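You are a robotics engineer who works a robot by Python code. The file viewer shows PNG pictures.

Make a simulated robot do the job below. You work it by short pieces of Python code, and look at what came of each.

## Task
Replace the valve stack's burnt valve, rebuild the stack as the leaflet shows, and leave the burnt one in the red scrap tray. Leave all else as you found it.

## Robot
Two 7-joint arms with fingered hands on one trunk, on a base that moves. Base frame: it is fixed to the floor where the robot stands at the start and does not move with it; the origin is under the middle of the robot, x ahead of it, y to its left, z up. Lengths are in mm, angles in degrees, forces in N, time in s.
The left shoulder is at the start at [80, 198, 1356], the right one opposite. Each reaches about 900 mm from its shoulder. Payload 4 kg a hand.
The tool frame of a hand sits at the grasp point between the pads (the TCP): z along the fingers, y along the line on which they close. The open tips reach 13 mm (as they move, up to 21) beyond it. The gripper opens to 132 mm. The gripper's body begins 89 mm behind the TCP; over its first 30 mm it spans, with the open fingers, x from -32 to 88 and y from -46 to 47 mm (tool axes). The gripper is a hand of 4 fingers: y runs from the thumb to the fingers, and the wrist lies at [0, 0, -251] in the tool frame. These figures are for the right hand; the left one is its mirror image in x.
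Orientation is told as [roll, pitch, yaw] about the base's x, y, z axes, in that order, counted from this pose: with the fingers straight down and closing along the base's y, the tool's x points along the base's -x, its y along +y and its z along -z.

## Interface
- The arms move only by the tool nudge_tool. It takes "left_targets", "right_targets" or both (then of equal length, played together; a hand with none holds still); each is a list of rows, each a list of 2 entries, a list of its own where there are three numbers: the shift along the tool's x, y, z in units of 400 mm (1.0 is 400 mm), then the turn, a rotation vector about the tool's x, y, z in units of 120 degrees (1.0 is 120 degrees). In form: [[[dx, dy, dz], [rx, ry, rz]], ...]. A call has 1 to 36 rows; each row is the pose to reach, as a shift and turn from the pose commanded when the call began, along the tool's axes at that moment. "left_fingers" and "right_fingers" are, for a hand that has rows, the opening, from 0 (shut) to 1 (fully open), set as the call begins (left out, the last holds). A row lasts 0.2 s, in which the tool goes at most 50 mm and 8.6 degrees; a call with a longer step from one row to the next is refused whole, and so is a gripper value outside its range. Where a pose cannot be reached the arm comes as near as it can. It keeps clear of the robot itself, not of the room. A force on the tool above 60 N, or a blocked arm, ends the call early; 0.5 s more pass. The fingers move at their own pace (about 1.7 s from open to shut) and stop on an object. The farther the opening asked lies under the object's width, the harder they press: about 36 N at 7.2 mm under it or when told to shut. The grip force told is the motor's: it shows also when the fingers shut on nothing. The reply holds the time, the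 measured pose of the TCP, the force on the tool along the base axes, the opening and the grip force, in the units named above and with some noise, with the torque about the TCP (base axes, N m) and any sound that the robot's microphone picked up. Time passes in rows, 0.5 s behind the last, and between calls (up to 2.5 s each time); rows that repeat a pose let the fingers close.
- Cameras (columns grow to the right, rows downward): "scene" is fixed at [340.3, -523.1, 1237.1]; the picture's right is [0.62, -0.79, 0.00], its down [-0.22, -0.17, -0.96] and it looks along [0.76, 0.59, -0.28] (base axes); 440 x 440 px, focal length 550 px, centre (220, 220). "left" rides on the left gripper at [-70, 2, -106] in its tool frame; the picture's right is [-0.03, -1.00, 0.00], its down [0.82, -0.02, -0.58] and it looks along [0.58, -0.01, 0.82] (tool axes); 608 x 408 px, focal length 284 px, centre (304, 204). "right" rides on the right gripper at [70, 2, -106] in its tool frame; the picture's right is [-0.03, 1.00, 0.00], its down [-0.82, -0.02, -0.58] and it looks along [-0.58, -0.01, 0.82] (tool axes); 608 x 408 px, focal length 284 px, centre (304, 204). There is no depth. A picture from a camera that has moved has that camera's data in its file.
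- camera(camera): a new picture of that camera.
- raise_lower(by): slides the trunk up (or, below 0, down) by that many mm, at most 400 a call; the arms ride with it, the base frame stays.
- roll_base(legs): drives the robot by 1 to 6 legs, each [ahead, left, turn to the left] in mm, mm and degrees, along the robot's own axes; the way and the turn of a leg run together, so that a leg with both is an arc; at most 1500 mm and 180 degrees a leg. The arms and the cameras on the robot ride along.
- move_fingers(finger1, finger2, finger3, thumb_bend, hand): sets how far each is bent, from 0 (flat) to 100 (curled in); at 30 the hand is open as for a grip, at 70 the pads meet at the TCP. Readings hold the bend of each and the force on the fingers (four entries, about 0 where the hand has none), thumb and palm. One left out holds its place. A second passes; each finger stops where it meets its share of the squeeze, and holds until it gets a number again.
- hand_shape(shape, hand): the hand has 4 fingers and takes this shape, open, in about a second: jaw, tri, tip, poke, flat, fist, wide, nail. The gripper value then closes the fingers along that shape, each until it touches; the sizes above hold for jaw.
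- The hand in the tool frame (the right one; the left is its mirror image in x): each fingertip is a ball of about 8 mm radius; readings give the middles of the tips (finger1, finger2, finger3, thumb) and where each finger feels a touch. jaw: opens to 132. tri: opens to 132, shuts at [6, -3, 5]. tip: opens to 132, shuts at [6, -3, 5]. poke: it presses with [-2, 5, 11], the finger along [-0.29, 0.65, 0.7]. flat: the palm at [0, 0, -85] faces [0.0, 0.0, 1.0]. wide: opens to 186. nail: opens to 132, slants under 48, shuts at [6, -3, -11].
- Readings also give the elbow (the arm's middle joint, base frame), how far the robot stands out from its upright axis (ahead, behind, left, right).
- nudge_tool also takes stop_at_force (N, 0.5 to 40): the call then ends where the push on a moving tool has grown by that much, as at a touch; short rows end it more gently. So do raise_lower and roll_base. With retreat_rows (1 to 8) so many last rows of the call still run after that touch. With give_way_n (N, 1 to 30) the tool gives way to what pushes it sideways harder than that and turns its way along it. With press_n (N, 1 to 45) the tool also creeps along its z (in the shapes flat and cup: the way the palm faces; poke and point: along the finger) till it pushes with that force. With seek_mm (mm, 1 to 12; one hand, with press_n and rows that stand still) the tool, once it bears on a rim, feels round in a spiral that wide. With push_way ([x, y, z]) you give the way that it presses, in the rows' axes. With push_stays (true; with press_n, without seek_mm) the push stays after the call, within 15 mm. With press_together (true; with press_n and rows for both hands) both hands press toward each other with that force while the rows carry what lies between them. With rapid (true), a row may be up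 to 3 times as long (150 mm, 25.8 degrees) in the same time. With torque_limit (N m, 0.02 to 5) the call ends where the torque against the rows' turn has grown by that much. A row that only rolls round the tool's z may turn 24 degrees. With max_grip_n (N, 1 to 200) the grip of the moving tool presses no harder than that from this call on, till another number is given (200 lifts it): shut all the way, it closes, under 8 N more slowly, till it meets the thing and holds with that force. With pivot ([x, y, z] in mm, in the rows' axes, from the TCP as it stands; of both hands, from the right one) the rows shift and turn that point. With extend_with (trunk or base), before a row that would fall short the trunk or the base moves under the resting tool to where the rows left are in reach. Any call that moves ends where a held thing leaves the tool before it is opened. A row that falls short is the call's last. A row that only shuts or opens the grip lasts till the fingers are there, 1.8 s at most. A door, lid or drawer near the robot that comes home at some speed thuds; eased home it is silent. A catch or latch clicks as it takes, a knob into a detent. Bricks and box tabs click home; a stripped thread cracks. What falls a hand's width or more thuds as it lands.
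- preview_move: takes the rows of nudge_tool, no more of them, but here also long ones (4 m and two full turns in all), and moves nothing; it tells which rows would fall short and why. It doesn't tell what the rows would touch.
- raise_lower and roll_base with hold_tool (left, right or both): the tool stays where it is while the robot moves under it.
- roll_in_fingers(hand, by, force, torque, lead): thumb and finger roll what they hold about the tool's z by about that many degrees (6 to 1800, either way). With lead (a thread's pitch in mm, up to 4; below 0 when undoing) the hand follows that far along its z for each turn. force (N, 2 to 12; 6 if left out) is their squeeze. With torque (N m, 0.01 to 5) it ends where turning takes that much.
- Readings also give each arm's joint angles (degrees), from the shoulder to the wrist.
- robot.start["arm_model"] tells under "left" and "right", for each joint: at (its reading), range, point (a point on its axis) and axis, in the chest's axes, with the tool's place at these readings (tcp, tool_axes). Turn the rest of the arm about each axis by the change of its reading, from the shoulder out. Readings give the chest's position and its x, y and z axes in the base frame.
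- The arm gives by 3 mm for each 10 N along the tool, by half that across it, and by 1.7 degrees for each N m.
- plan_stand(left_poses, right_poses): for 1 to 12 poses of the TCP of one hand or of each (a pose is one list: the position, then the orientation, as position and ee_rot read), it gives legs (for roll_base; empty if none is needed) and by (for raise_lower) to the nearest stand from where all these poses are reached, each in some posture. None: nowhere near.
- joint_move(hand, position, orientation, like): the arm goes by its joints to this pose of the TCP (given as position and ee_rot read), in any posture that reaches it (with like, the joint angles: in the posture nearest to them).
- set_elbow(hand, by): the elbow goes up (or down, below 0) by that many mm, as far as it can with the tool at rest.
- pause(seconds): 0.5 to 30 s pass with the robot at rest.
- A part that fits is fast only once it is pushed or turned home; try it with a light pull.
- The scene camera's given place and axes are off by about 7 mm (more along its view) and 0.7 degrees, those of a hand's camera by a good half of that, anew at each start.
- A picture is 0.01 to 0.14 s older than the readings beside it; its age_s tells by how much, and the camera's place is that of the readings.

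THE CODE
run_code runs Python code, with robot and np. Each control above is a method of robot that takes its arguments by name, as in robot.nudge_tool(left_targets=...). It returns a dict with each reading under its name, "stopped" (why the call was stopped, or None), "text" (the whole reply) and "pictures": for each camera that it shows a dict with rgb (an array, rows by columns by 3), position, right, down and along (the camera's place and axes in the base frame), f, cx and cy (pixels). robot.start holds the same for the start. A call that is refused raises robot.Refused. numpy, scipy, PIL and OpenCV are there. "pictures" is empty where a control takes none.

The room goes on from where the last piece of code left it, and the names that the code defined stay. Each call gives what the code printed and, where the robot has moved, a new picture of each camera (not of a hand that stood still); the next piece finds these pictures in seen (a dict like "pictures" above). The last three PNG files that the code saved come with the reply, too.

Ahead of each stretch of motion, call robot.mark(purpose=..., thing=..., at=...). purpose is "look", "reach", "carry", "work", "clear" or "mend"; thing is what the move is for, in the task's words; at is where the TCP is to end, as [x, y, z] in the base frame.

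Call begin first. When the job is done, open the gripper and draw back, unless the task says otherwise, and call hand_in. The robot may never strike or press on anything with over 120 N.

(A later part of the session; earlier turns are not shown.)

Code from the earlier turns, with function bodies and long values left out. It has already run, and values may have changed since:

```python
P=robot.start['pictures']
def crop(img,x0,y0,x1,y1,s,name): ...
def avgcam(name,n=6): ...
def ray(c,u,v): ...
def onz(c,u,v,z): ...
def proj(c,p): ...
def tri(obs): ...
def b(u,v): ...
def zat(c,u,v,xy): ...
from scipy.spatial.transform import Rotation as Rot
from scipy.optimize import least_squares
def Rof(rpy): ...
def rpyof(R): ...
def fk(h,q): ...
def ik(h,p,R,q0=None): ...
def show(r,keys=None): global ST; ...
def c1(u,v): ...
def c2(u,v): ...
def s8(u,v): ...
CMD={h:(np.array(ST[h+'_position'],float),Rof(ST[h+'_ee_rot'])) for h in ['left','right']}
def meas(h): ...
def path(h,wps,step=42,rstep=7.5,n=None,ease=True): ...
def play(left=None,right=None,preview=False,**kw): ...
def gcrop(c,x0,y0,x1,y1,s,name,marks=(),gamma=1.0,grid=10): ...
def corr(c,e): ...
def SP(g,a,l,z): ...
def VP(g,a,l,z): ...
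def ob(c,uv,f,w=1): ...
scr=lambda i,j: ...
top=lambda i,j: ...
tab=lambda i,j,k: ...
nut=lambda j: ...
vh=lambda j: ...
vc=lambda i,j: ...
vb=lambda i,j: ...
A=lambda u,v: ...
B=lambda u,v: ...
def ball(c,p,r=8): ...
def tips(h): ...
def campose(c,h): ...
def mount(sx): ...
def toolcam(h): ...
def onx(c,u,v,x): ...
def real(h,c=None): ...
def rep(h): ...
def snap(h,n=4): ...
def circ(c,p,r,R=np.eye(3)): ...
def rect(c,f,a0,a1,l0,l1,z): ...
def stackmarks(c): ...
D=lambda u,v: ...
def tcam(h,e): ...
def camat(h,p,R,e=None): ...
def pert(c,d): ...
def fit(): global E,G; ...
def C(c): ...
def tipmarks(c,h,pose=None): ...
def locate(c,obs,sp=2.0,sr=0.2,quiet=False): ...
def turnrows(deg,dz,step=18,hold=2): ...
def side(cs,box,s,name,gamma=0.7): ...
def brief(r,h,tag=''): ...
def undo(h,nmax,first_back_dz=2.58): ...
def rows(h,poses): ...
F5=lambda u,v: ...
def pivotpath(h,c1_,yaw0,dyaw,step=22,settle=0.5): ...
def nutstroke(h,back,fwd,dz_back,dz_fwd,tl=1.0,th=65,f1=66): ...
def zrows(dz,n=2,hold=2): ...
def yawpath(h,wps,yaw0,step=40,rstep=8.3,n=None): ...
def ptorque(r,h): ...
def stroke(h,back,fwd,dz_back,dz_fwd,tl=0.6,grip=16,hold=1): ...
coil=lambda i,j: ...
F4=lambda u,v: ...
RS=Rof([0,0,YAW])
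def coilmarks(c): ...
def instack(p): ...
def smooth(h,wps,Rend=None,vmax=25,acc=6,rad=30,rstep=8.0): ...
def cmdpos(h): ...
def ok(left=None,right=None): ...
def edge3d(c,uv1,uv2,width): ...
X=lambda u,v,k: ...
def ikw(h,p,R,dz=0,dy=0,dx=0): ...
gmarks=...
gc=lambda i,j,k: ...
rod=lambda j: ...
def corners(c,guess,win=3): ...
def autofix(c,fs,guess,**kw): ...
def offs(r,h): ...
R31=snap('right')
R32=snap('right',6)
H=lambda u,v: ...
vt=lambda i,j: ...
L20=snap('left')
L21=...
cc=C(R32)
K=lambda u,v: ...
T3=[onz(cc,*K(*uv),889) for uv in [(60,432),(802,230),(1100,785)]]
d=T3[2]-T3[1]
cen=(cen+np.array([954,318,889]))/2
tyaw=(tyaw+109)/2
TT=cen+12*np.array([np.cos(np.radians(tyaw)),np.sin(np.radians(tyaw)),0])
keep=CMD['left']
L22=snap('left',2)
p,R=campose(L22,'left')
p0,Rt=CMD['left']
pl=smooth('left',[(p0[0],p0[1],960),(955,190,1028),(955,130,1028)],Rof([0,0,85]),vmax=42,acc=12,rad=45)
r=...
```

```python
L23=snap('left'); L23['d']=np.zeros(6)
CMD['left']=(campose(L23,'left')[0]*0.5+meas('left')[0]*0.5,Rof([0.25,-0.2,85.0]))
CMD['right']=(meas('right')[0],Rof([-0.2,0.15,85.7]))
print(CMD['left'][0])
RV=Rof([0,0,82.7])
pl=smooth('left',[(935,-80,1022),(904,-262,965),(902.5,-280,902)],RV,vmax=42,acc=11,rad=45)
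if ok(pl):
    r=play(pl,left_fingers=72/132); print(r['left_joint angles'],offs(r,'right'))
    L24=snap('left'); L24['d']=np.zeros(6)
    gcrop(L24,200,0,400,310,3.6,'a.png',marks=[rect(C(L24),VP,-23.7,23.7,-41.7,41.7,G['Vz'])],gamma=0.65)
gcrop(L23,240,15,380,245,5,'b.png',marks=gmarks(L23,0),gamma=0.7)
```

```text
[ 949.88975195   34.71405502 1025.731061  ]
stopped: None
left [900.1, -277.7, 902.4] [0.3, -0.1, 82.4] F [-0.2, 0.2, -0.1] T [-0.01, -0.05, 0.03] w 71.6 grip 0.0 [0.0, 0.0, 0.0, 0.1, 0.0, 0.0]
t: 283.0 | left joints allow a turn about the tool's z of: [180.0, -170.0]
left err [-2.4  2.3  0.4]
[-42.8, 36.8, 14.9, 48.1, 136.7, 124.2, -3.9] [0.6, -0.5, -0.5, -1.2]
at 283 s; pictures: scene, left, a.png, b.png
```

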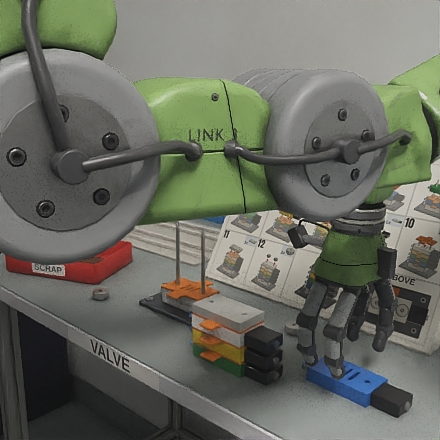

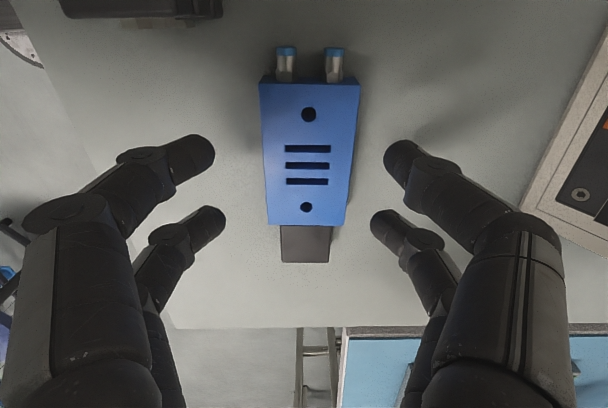

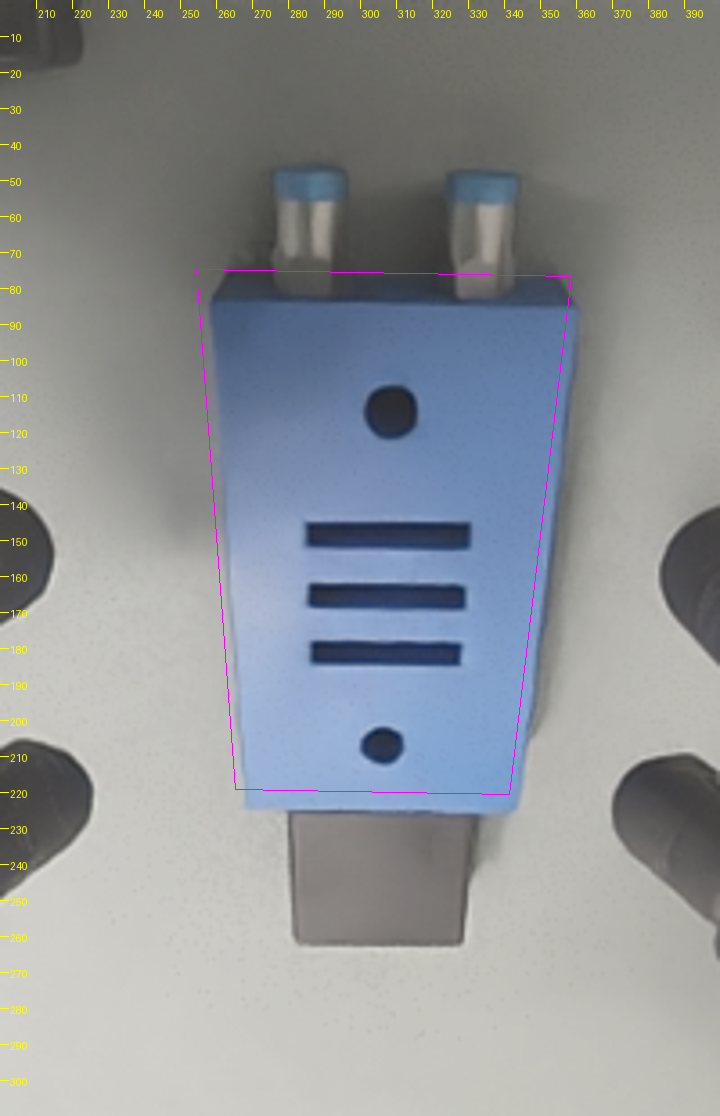

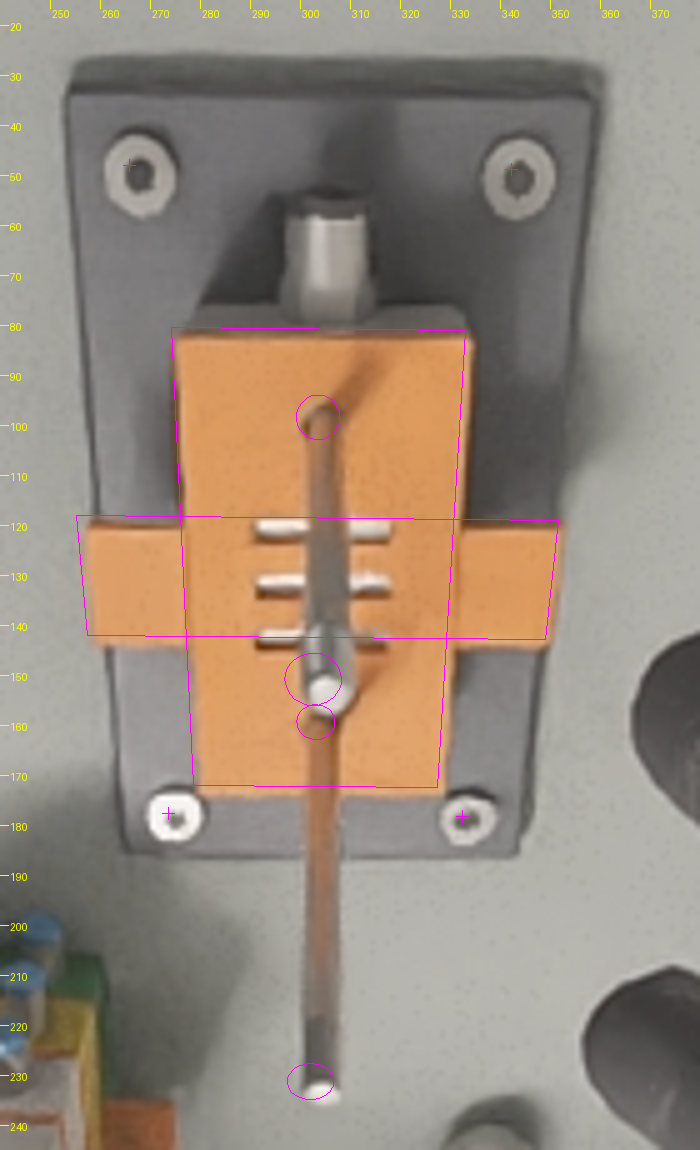

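```python
def blob(c,u,v,ru,rv,dark=True,ch=None):
    g=c['rgb'].astype(float).mean(2) if ch is None else ch
    for it in range(3):
        x0,x1,y0,y1=int(round(u-ru)),int(round(u+ru)),int(round(v-rv)),int(round(v+rv))
        y0=max(y0,0); w=g[y0:y1,x0:x1]; w=w if dark else -w
        border=np.median(np.r_[w[0],w[-1],w[:,0],w[:,-1]]); lo=np.percentile(w,8)
        m=np.clip((border-w)/(border-lo),0,1); m=np.clip((m-0.25)/0.5,0,1)
        yy,xx=np.mgrid[y0:y1,x0:x1]+0.5; u,v=(m*xx).sum()/m.sum(),(m*yy).sum()/m.sum()
    return np.array([u,v])
def partpose(h,obs,x0=(0,0,5),tilt=False):
    """pose in the tool frame of a part's features (a,l,dz above its reference plane)"""
    tc=toolcam(h)
    def T(x):
        Rm=Rot.from_euler('xyz',[x[4],x[5],x[3]],degrees=True).as_matrix()
        B=Rm@np.array([[0,-1,0],[-1,0,0],[0,0,-1.]])   # columns: a,l,up in tool axes
        return x[:3],B
    def f(x):
        t,B=T(x); return np.r_[np.concatenate([(proj(tc,t+B@np.array(q,float))-np.array(uv))/0.4 for uv,q in obs]),x[4:]/(1.5 if tilt else 0.2)]
    s=least_squares(f,np.r_[x0,0,0,0],loss='soft_l1',f_scale=2)
    print('part',s.x.round(2),'rms',round(float(np.sqrt((s.fun[:-2]**2).mean())*0.4),2)); return T(s.x)+(s.x,)
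def valveobs(c,U,cor):
    o=[(blob(c,*U[0],13,13),(0,27.9,0)),(blob(c,*U[1],11,9),(0,-27.9,0))]
    o+=[(uv,(i*23.7,j*41.7,0)) for uv,(i,j) in zip(cor,[(-1,1),(1,1),(-1,-1),(1,-1)])]
    return o
K=lambda u,v:(200+u/3.6,v/3.6)
oN=valveobs(L24,[K(391,412),K(382,745)],[K(211,301),K(580,307),K(245,809),K(518,812)])
oB=valveobs(L21,[K(354,493),K(349,875)],[K(123,360),K(590,372),K(186,941),K(511,946)])
print(oN[0],oN[1],oB[0],oB[1])
tN,BN,xN=partpose('left',oN,(0,0,35)); tB,BB,xB=partpose('left',oB,(0,0,3))
```

```text
(array([308.76925349, 114.42762087]), (0, 27.9, 0)) (array([306.30373872, 207.14026595]), (0, -27.9, 0)) (array([298.58623807, 137.05519657]), (0, 27.9, 0)) (array([297.06918634, 243.36657776]), (0, -27.9, 0))
part [ 1.820e+00 -4.370e+00  3.479e+01 -4.600e-01 -1.000e-02  5.000e-02] rms 0.17
part [ 0.74  0.45  2.2  -0.03  0.    0.08] rms 0.34
at 283 s; pictures: none, as the robot has not moved
```

```python
p0,R0_=CMD['left']
tg=p0+R0_@np.array([1.3,-4.8,32.2]); Rn=R0_@Rot.from_euler('z',-0.46,degrees=True).as_matrix()
pl=smooth('left',[p0+R0_@np.array([1.3,-4.8,20]),tg],Rn,vmax=10,acc=4,rad=8)
r=play(pl+[pl[-1]])
r=play([CMD['left']]*3,left_fingers=0,max_grip_n=25)
print(r['left_fingertips'],r.get('left_touch'),r.get('left_mean force'),offs(r,'left'))
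L25=snap('left'); L25['d']=np.zeros(6)
gcrop(L25,200,0,400,310,3.6,'a.png',gamma=0.65)
```

```text
stopped: None
left [906.7, -279.2, 870.6] [0.1, 0.1, 83.0] F [-0.8, 0.4, -0.4] T [-0.03, -0.05, -0.03] w 71.6 grip 0.2 [0.0, 0.1, 0.1, 0.0, 0.0, 0.0]
t: 284.5 | left joints allow a turn about the tool's z of: [180.0, -170.0]
left err [-0.4  2.7  0.8]
stopped: None
left [905.3, -280.5, 871.1] [0.1, 0.1, 83.0] F [-0.3, -1.0, 0.2] T [0.03, 0.01, 0.01] w 42.6 grip 24.9 [22.3, 22.6, 21.8, 0.0, 23.3, 0.1]
t: 287.1 | left joints allow a turn about the tool's z of: [180.0, -170.0]
left err [-1.8  1.4  1.3]
[[-17.6, 29.2, 5.4], [18.2, 28.9, 5.0], [17.5, -27.9, 4.8], [-17.1, -28.7, 5.0]] [[-18.2, 26.2, 5.6], [17.6, 25.1, 5.2], [17.5, -22.7, 4.8], [-17.5, -23.0, 5.4]] [0.02, -0.06, 0.06] [0.2, 0.2, 0.0, 0.4]
at 287 s; pictures: scene, left, a.png
```

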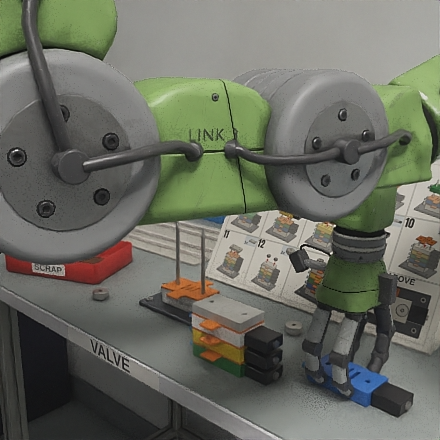

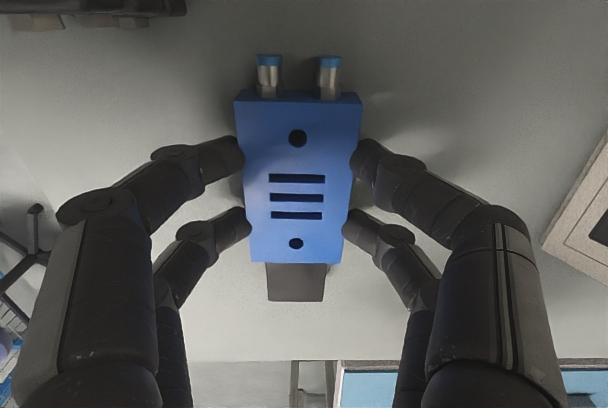

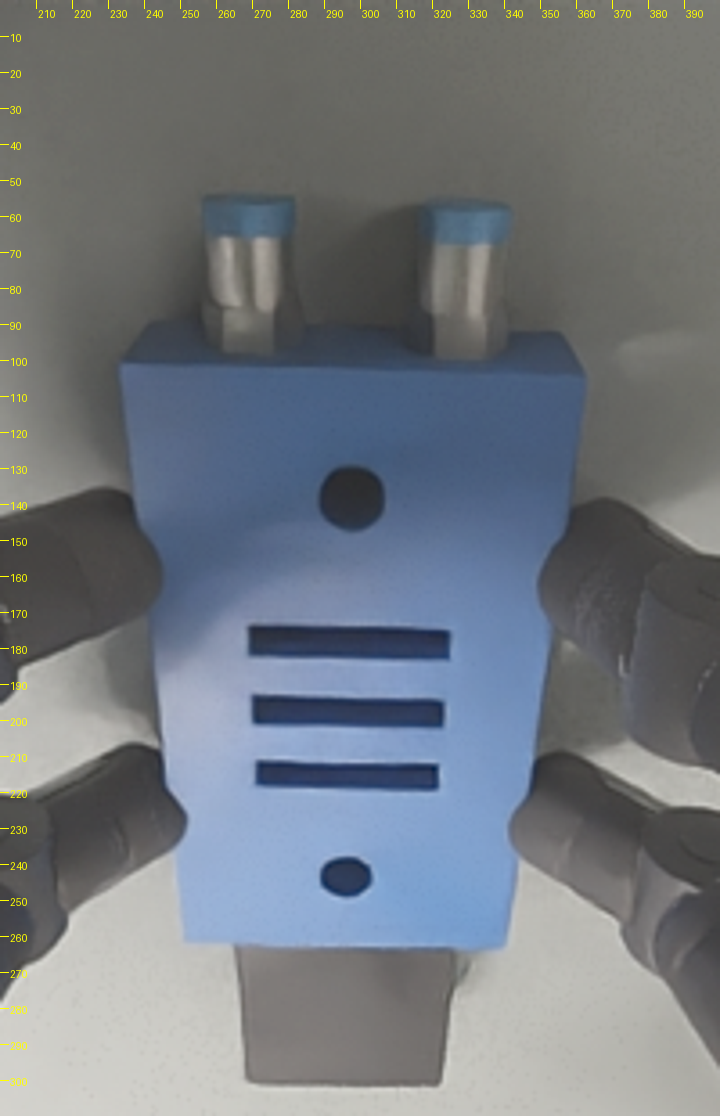

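```python
robot.mark(purpose='carry',thing='spare blue valve',at=SP(G,0,0,906).round(0).tolist())
CMD['left']=(np.array([906.0,-280.0,870.8]),Rof([0.1,0.1,83.0]))
p0=CMD['left'][0]
tg=SP(G,0,0,1016)
pl=smooth('left',[p0+[0,0,75],(935,-130,1026),(950,5,1026),tg],RS,vmax=42,acc=9,rad=55)
for q,_ in pl: print(q.round(0),end='')
if ok(pl):
    r=play(pl+[pl[-1]]*3); print(offs(r,'left'),r['left_mean force'],offs(r,'right'))
    L26=snap('left',6); L26['d']=np.zeros(6)
    side([L21,L26],(225,0,375,270),4,'a.png',gamma=0.65)
```

```text
[ 906. -280.  880.][ 906. -280.  897.][ 907. -275.  923.][ 910. -257.  953.][ 917. -224.  976.][ 924. -188.  995.][ 930. -152. 1012.][ 936. -112. 1023.][ 941.  -72. 1026.][ 945.  -37. 1026.][ 948.  -11. 1026.][ 950.    6. 1022.][ 950.   12. 1016.]stopped: None
left [948.9, 11.2, 1015.3] [0.0, -0.1, 85.9] F [0.2, -0.4, -1.5] T [0.03, 0.03, -0.03] w 42.6 grip 25.1 [22.0, 22.3, 21.4, 0.1, 22.9, 0.0]
t: 291.4 | left joints allow a turn about the tool's z of: [130.0, -230.0]
left err [-1.2 -0.9 -0.7]
[-0.7, 0.2, 0.5, -0.2] [0.0, 0.01, -1.42] [0.4, -0.1, 0.1, -1.4]
at 291 s; pictures: scene, left, a.png
```

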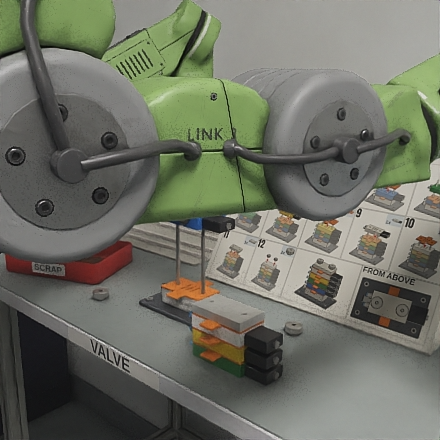

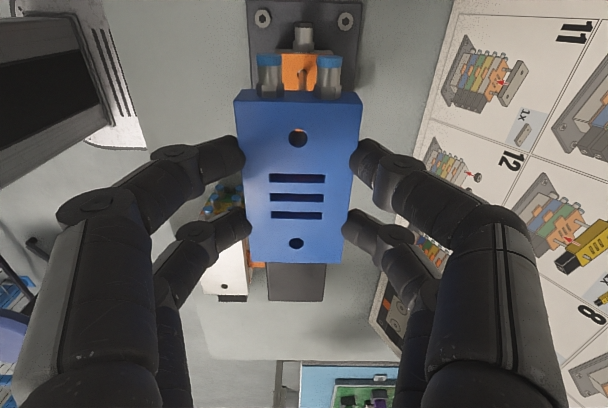

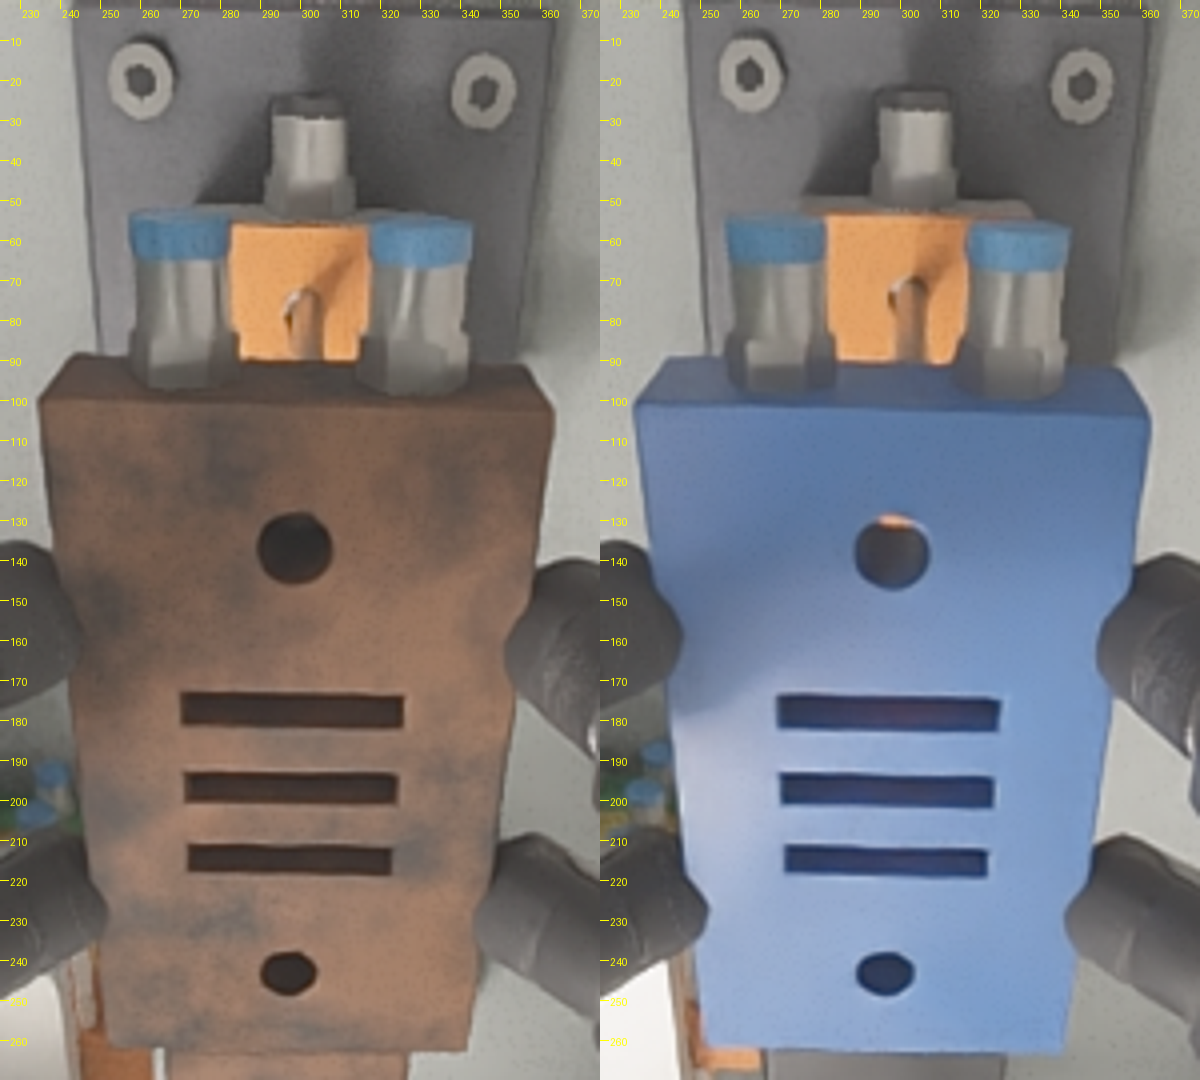

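```python
def ring(c,u,v,r):
    """centre of a bright screw head with a dark socket"""
    g=c['rgb'].astype(float).mean(2)
    def score(x):
        t=np.linspace(0,2*np.pi,48,endpoint=False)
        from scipy.ndimage import map_coordinates as mc
        s=lambda k:mc(g,[x[1]+k*x[3]*np.sin(t)-0.5,x[0]+k*x[2]*np.cos(t)-0.5],order=1,mode='nearest').mean()
        return -(s(0.88)+s(0.8)-s(1.12)-s(1.2))
    from scipy.optimize import minimize
    x=minimize(score,[u,v,r,r*1.1],method='Nelder-Mead',options=dict(xatol=0.02,fatol=0.01,initial_simplex=np.array([u,v,r,r*1.1])+np.vstack([np.zeros(4),np.eye(4)*0.8]))).x
    return x[:2]
def holes_vs_rods(c,h,scr_uv,side_,t,B,depth):
    o=[(uv,SP(G,i*G['sa'],side_*G['sl'],G['zs'])) for uv,i in zip(scr_uv,(-1,1))]
    p,R=locate(c,o,sp=4,sr=0.08)
    out=[instack(p+R@(t+B@np.array([0,27.9*j,-depth])))-[0,27.9*j,0] for j in (1,-1)]
    print('   holes minus rods (a,l,z): left',out[0].round(2),'right',out[1].round(2)); return p,R,np.array(out)
K=lambda u,v:(225+(u%600)/4,v/4)
sB=[ring(L21,*K(141,82),8),ring(L21,*K(484,92),8)]; sN=[ring(L26,*K(750,75),8),ring(L26,*K(1083,86),8)]; print(sB,sN)
oB=valveobs(L21,[K(295,548),K(288,974)],[K(37,400),K(556,412),K(107,1046),K(467,1051)])
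oN=valveobs(L26,[K(892,553),K(886,974)],[K(633,403),K(1153,414),K(703,1047),K(1063,1053)])
oN[0]=(np.array(K(892,552)),oN[0][1])
tB,BB,xB=partpose('left',oB,(0,0,3)); tN,BN,xN=partpose('left',oN,(0,0,3))
_,_,eB=holes_vs_rods(L21,'left',sB,1,tB,BB,18); p,R,eN=holes_vs_rods(L26,'left',sN,1,tN,BN,18)
```

```text
[array([260.15315647,  20.29596045]), array([345.98196302,  22.99223808])] [array([262.47088043,  18.75275459]), array([345.66403787,  21.55524144])]
part [ 0.69  0.43  2.15 -0.03 -0.03  0.1 ] rms 0.29
part [ 0.89  0.79  2.04  0.06 -0.05  0.03] rms 0.26
locate left [ 949.6   14.3 1007.8] [-0.09 -0.11 85.79] d [-1.36  1.77  0.65  0.    0.    0.  ] res [-0.  0.  0. -0.]
   holes minus rods (a,l,z): left [ -1.08   1.44 987.67] right [ -1.01   1.44 987.66]
locate left [ 949.3   13.7 1016.4] [ 7.000e-02 -1.000e-01  8.588e+01] d [-2.41  1.76  0.7   0.    0.    0.  ] res [-0.1  0.   0.  -0.1]
   holes minus rods (a,l,z): left [-1.7000e+00  6.3000e-01  9.9638e+02] right [-1.6400e+00  6.3000e-01  9.9631e+02]
at 291 s; pictures: none, as the robot has not moved
```

```python
CMD['left']=(p,RS)
da=SP(G,1.3,0,0)-SP(G,0,0,0)
pl=[(p+da*f+[0,0,-z],RS) for f,z in ((0.7,1),(1,2.5),(1,4.5),(1,7),(1,10),(1,13),(1,16),(1,18),(1,18),(1,18))]
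r=play(pl,stop_at_force=5); print(r.get('left_mean force'),offs(r,'left'))
```

```text
stopped: None
left [951.1, 11.1, 998.5] [0.1, -0.1, 85.9] F [0.3, 0.5, -1.0] T [0.01, -0.06, 0.0] w 42.6 grip 24.9 [22.1, 22.3, 21.3, 0.1, 22.9, 0.0]
t: 293.6 | left joints allow a turn about the tool's z of: [130.0, -230.0]
left err [ 0.5 -2.5  0.1]
[0.01, -0.43, -1.27] [-0.5, 0.0, 0.2, 0.4]
at 294 s; pictures: scene, left
```

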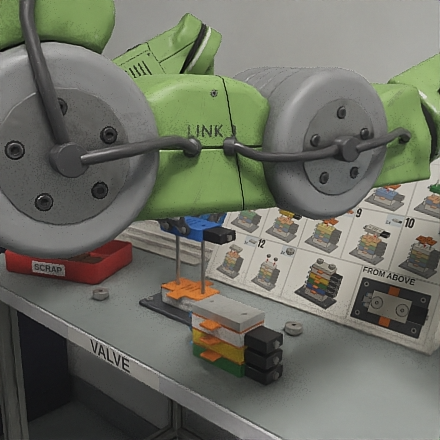

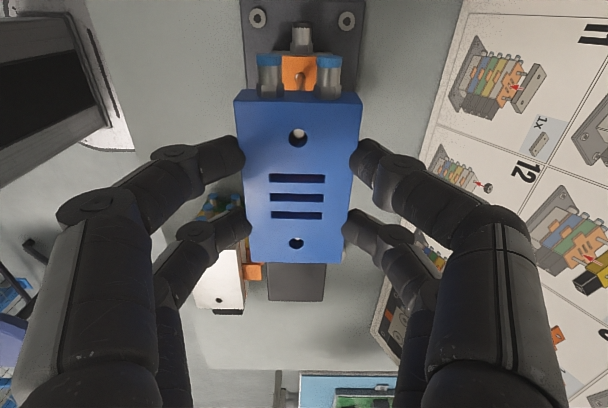

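```python
p0=CMD['left'][0]
zs=[990,975,960,945,930,918,912,909,906.5,904.5,902.5,901]
r=play([(np.r_[p0[:2],z],RS) for z in zs],stop_at_force=6); print(r.get('left_mean force'),offs(r,'left'),r['left_finger forces'])
L27=snap('left'); side([L20,L27],(215,0,385,400),2.8,'a.png',gamma=0.65)
```

```text
stopped: stopped in row 12 (left hand): the force on the tool changed by as much as was asked; the commanded pose now lies on the row's line, as far along as the tool got
left [952.0, 11.2, 906.5] [0.1, -0.1, 85.9] F [0.6, 0.6, -0.2] T [-0.02, -0.01, 0.03] w 42.2 grip 25.0 [22.9, 23.0, 22.3, 0.1, 23.7, 0.1]
t: 298.6 | left joints allow a turn about the tool's z of: [140.0, -220.0] | stopped in row 12 (left hand): the force on the tool changed by as much as was asked; the commanded pose now lies on the row's line, as far along as the tool got
None [-0.7, 0.1, 0.8, -0.1] [22.9, 23.0, 22.3, 0.1, 23.7, 0.1]
at 299 s; pictures: scene, left, a.png
```

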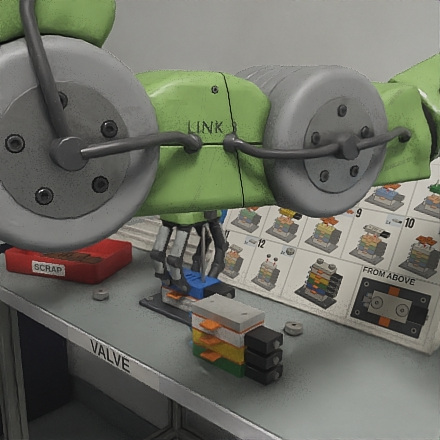

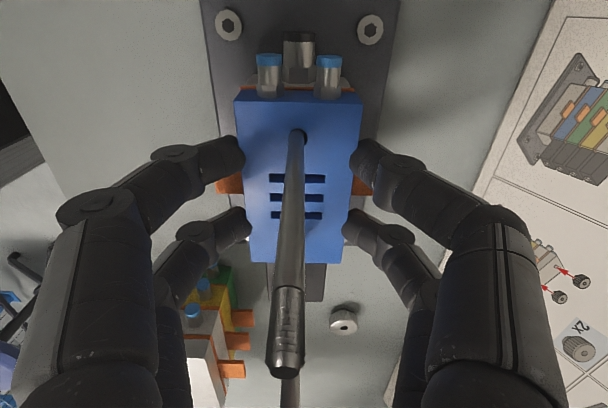

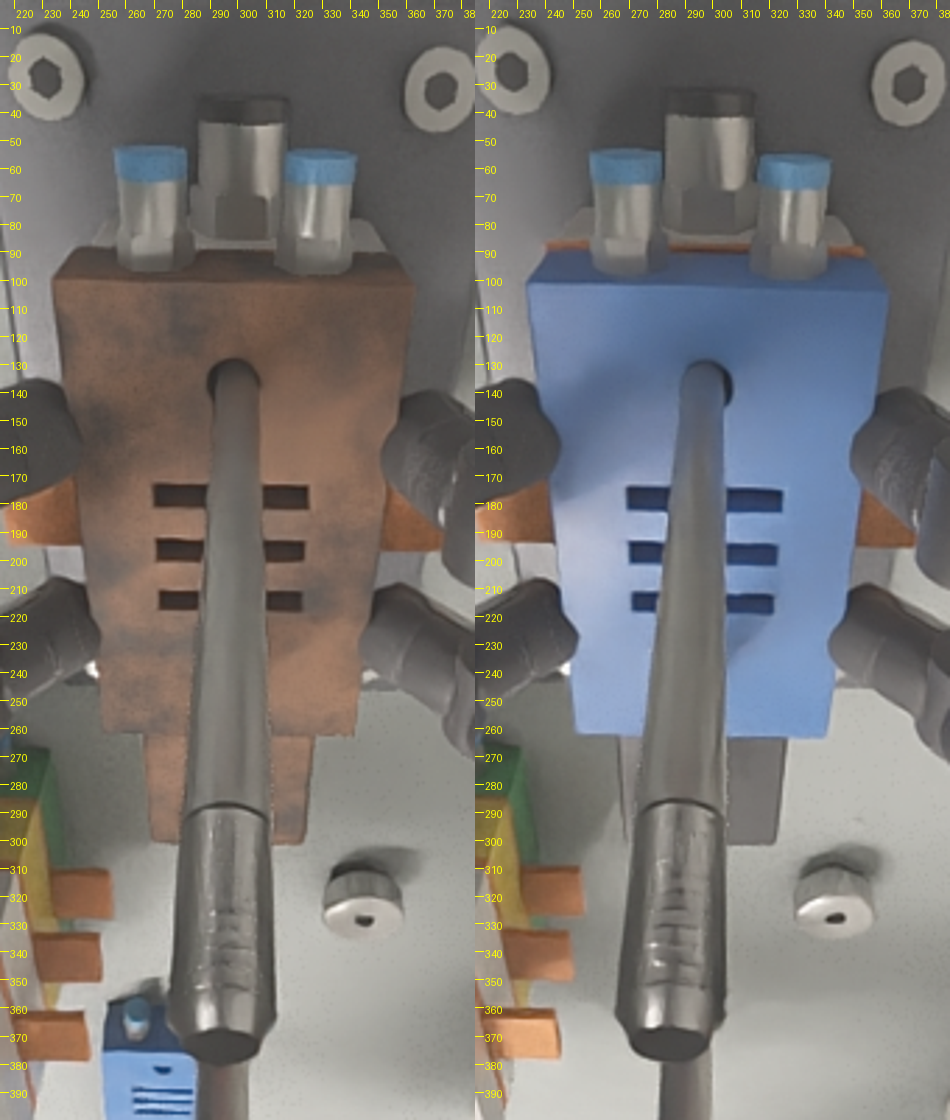

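```python
robot.mark(purpose='clear',thing='spare blue valve',at=[945,175,1020])
r=play([CMD['left']],left_fingers=70/132); print(r.get('left_touch'))
robot.mark(purpose='carry',thing='gasket',at=SP(G,0,17,911).round(0).tolist())
CMD['left']=(np.array([951.0,12.0,906.3]),RS)
p0=CMD['left'][0]
pl=smooth('left',[p0+[0,0,45],(955,110,985),(950,178,1015)],RS,vmax=36,acc=12,rad=30)
CMD['right']=(meas('right')[0],Rof([-0.2,0.15,85.7])); print(CMD['right'][0])
RG=Rof([-0.2,0.3,86.0])
pr=smooth('right',[(948,-200,1014),(950.8,20,1014),(950.8,28.8,1001)],RG,vmax=40,acc=8,rad=20)
for i in range(0,len(pr),2): print(pl[min(i,len(pl)-1)][0].round(0),pr[i][0].round(0))
if ok(pl,pr):
    r=play(pl,pr+[pr[-1]]*3); print(offs(r,'right'),r['right_mean force'])
    R33=snap('right',6); R33['d']=np.zeros(6)
    side([R32,R33],(228,0,378,240),4,'a.png',gamma=0.8)
```

```text
stopped: None
left [951.6, 10.6, 904.7] [0.0, -0.1, 85.9] F [0.6, -0.2, -0.1] T [0.01, -0.03, 0.03] w 69.2 grip 0.0 [0.1, 0.0, 0.1, 0.0, 0.0, 0.0]
t: 299.9 | left joints allow a turn about the tool's z of: [140.0, -220.0]
left err [-0.4 -0.6 -1.8]
None
[ 946.8 -433.5 1000.6]
[951.  12. 918.] [ 947. -426. 1001.]
[952.  44. 962.] [ 947. -387. 1003.]
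[954. 112. 987.] [ 947. -317. 1007.]
[ 951.  167. 1010.] [ 948. -239. 1012.]
[ 950.  178. 1015.] [ 948. -161. 1014.]
[ 950.  178. 1015.] [ 949.  -83. 1014.]
[ 950.  178. 1015.] [ 950.  -13. 1014.]
[ 950.  178. 1015.] [ 951.   24. 1007.]
stopped: None
left [950.8, 178.3, 1014.5] [0.0, 0.0, 85.9] F [0.4, 0.4, 0.4] T [0.0, 0.0, 0.03] w 69.3 grip 0.2 [0.0, 0.1, 0.0, 0.1, 0.1, 0.1]
right [950.5, 28.6, 1000.7] [-0.2, 0.3, 85.7] F [-0.3, -0.2, 0.1] T [0.03, 0.0, -0.02] w 65.7 grip 7.1 [5.8, 5.8, 5.3, 0.0, 6.1, 0.0]
t: 304.6 | left joints allow a turn about the tool's z of: [110.0, -250.0] | right joints allow a turn about the tool's z of: [210.0, -160.0]
left err [ 0.8  0.3 -0.5]
right err [-0.3 -0.2 -0.3]
[0.5, 0.4, 0.0, 0.3] [0.0, 0.11, -0.03]
at 305 s; pictures: scene, right, left, a.png
```

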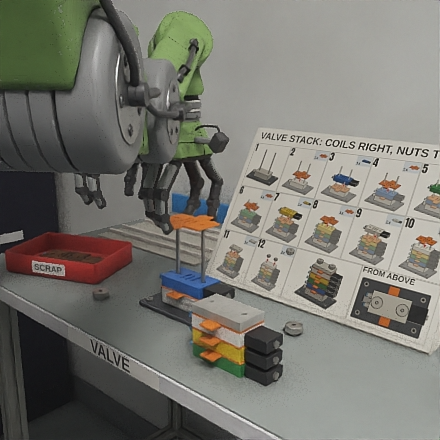

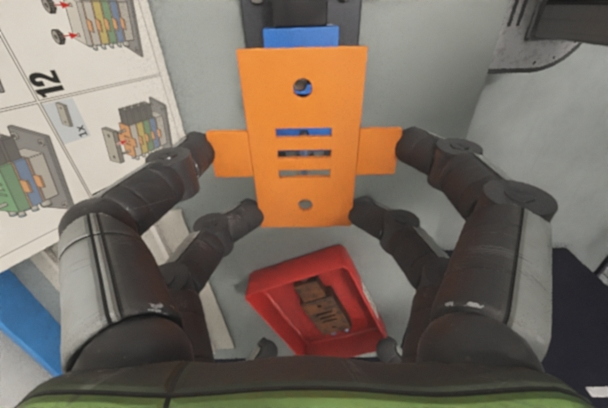

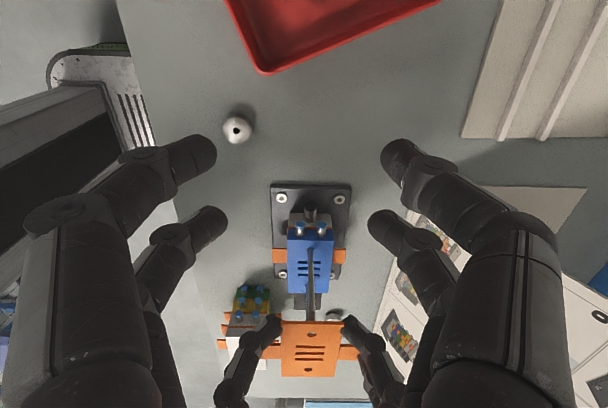

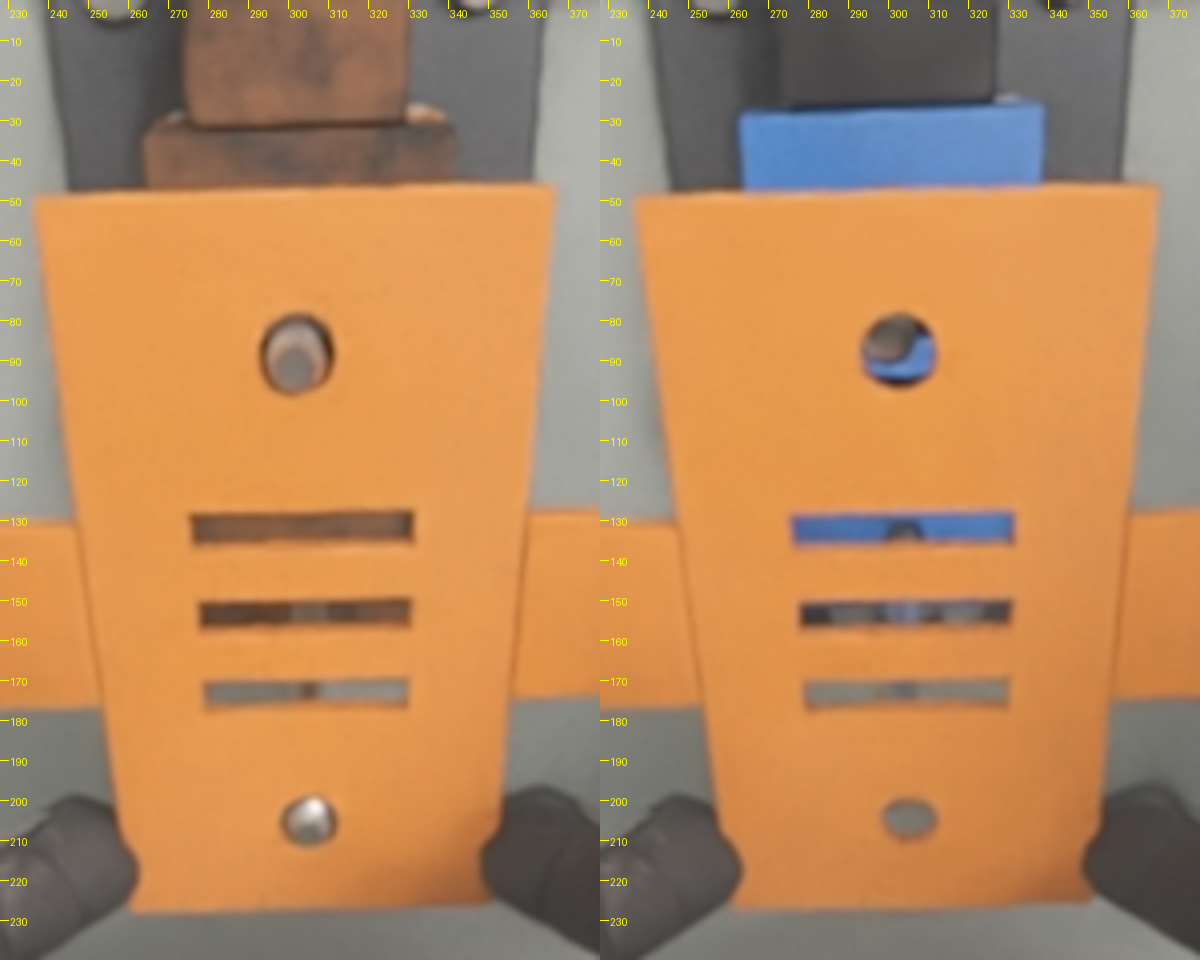

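```python
tc=toolcam('right'); K=lambda u,v:(228+(u%600)/4,v/4)
hole=onz(tc,*K(899,350),4.3); rodn=onz(tc,*K(889,340),4.3+6.3); rodr=onz(tc,*K(293,370),4.3-1.6); holer=onz(tc,*K(297,351),4.3)
print(hole.round(2),rodn.round(2),holer.round(2),rodr.round(2))
far=onz(tc,*K(908,818),4.3); farrod=onz(tc,*K(903,693),55); print(far.round(2),farrod.round(2),onz(tc,*K(310,693),45).round(2))
d=rodn-hole; d[2]=0; print('shift',d)
p0,R0_=CMD['right']; dw=R0_@d
pl=[(p0+dw*f+[0,0,-z],R0_) for f,z in ((0.7,0.3),(1,1),(1,2.5),(1,4),(1,6),(1,8),(1,10),(1,12),(1,12),(1,12))]
r=play(right=pl,stop_at_force=2.5); print(r.get('right_mean force'),offs(r,'right'),r['right_finger forces'])
R34=snap('right'); side([R32,R34],(228,0,378,240),4,'a.png',gamma=0.8)
```

```text
[44.82  1.05  4.3 ] [ 4.436e+01 -3.000e-02  1.060e+01] [44.74  0.85  4.3 ] [43.36  0.43  2.7 ]
[-11.37   0.32   4.3 ] [-21.69  -0.81  55.  ] [-16.14   0.51  45.  ]
shift [-0.45873934 -1.08053918  0.        ]
stopped: None
right [951.0, 29.4, 989.2] [-0.2, 0.3, 85.8] F [0.2, -1.1, 0.0] T [-0.02, -0.01, 0.01] w 65.7 grip 6.7 [5.6, 5.9, 5.5, 0.1, 6.4, 0.0]
t: 306.8 | right joints allow a turn about the tool's z of: [200.0, -160.0]
right err [-0.9  0.2  0.2]
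[0.15, 0.19, -0.37] [0.6, -0.1, -0.2, 0.4] [5.6, 5.9, 5.5, 0.1, 6.4, 0.0]
at 307 s; pictures: scene, right, a.png
```

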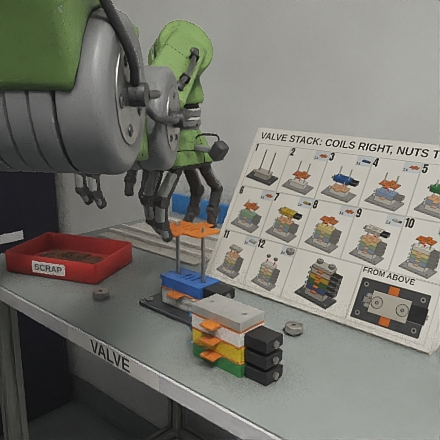

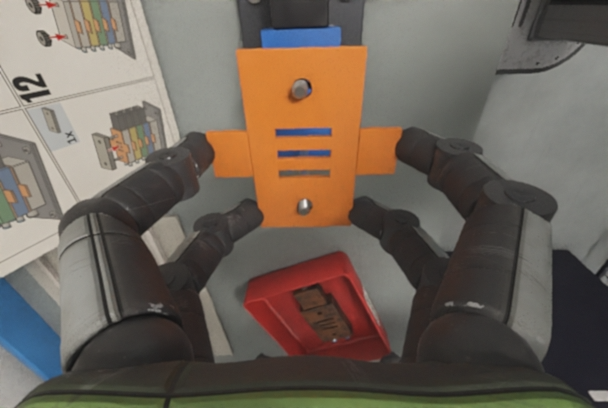

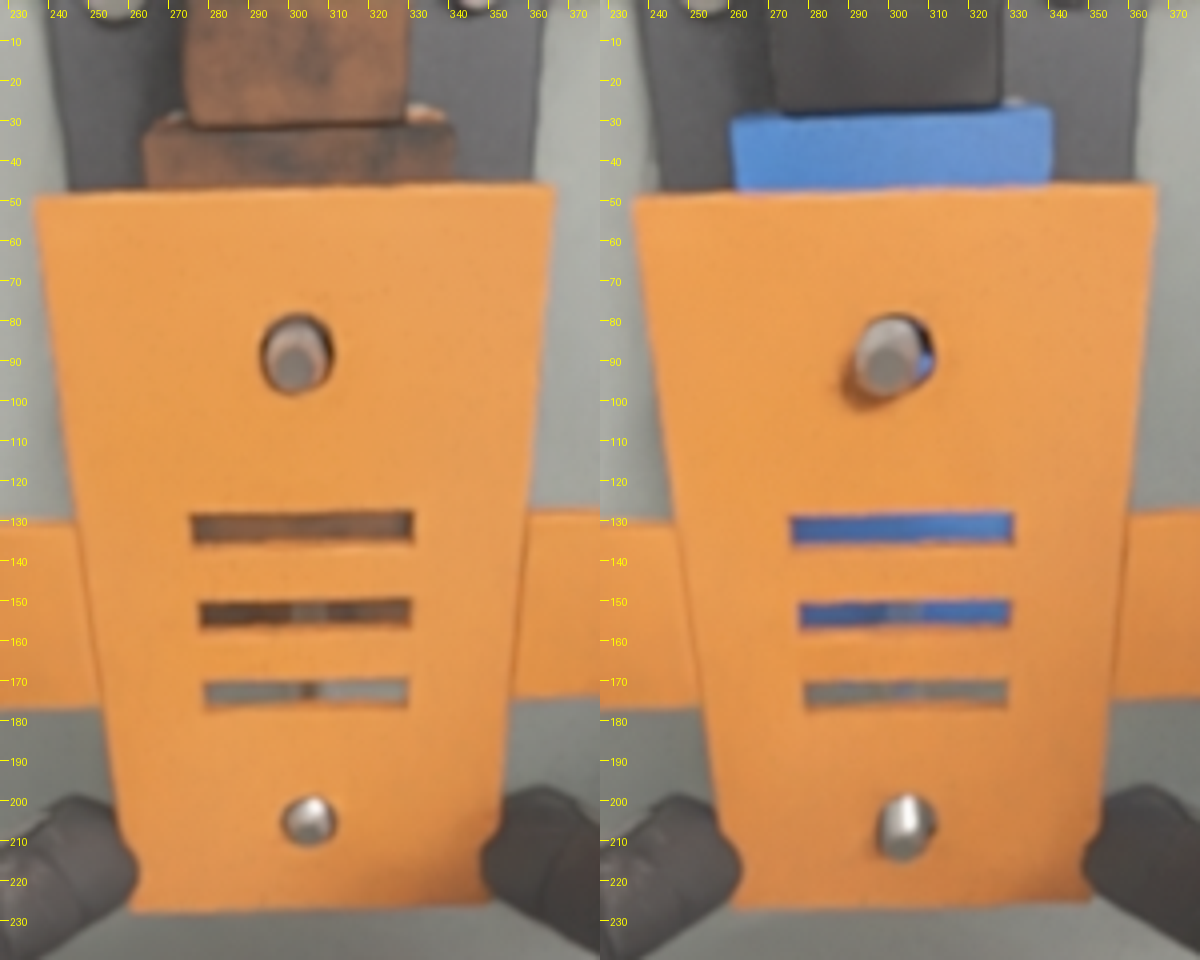

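```python
p0,R0_=CMD['right']; q=p0+R0_@np.array([0,-0.7,0])
zs=[984,972,957,942,928,918,914,912,911.3]
r=play(right=[(np.r_[q[:2],z],R0_) for z in zs],stop_at_force=3); print(r.get('right_mean force'),offs(r,'right'),r['right_finger forces'])
R35=snap('right'); side([R31,R35],(200,0,410,260),2.8,'a.png',gamma=0.8)
```

```text
stopped: None
right [952.2, 28.3, 912.1] [-0.2, 0.3, 85.7] F [-0.4, 0.9, 0.5] T [0.04, 0.01, -0.04] w 65.1 grip 7.2 [6.0, 5.8, 5.4, 0.1, 5.9, 0.0]
t: 310.3 | right joints allow a turn about the tool's z of: [180.0, -170.0]
right err [-0.4 -0.8  0.8]
None [0.4, -0.6, 0.1, 0.6] [6.0, 5.8, 5.4, 0.1, 5.9, 0.0]
at 310 s; pictures: scene, right, a.png
```

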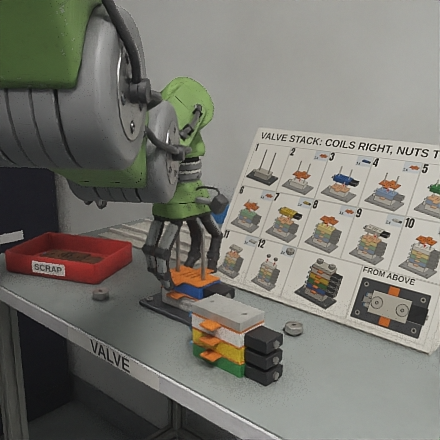

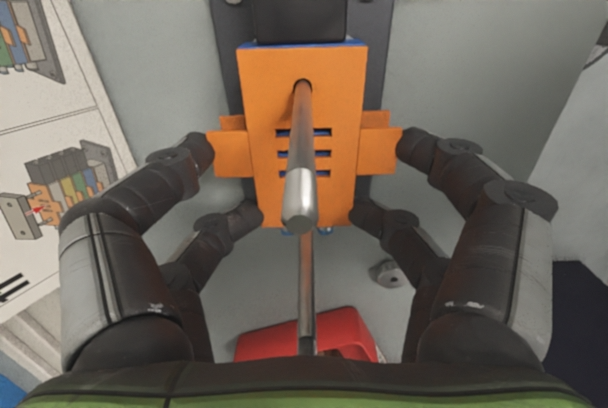

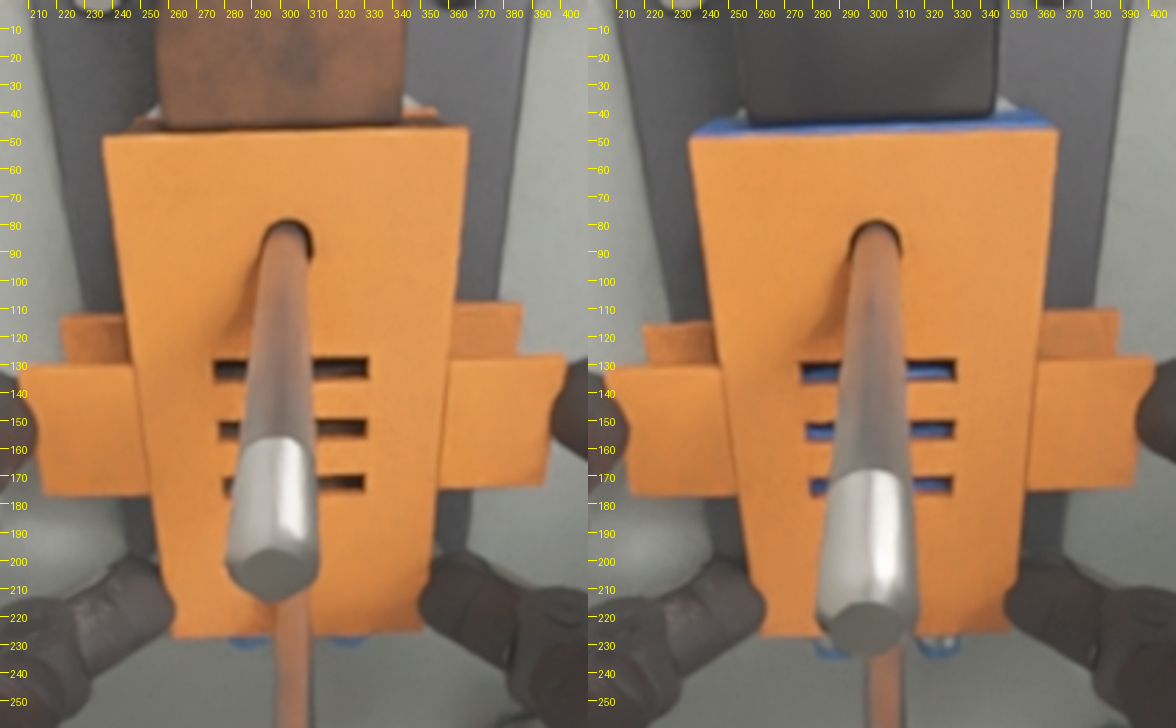

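```python
robot.mark(purpose='clear',thing='gasket',at=[950,0,955])
r=play(right=[CMD['right']],right_fingers=100/132); print(r.get('right_touch'))
R36=snap('right'); 
robot.mark(purpose='reach',thing='green valve with the parts on it',at=[858,-170,866])
p0=CMD['right'][0]
pr=smooth('right',[p0+[0,-8,38],(943,-95,962),(860,-171,962),(858.5,-170.5,935),(858.5,-170.5,880)],RS,vmax=38,acc=11,rad=25)
if r.get('right_touch') is None and ok(right=pr):
    r=play(right=pr+[pr[-1]],right_fingers=92/132)
    R37=snap('right'); R37['d']=np.zeros(6); L28=snap('left')
    gcrop(R37,200,70,410,370,3.5,'a.png',gamma=0.75)
    gcrop(L28,260,170,370,330,6,'b.png',gamma=0.75)
```

```text
stopped: None
right [952.2, 28.2, 911.7] [-0.2, 0.3, 85.7] F [0.3, 0.9, 0.3] T [-0.04, 0.0, -0.01] w 100.6 grip 0.2 [0.0, 0.0, 0.0, 0.0, 0.0, 0.0]
t: 312.0 | right joints allow a turn about the tool's z of: [180.0, -170.0]
right err [-0.4 -0.9  0.4]
None
stopped: None
right [858.1, -171.4, 879.3] [-0.2, 0.3, 85.7] F [0.0, -0.5, 0.6] T [0.01, -0.01, 0.03] w 89.8 grip 0.1 [0.1, 0.0, 0.1, 0.1, 0.0, 0.1]
t: 315.4 | right joints allow a turn about the tool's z of: [220.0, -150.0]
right err [-0.4 -0.9 -0.7]
at 315 s; pictures: scene, right, a.png, b.png
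```

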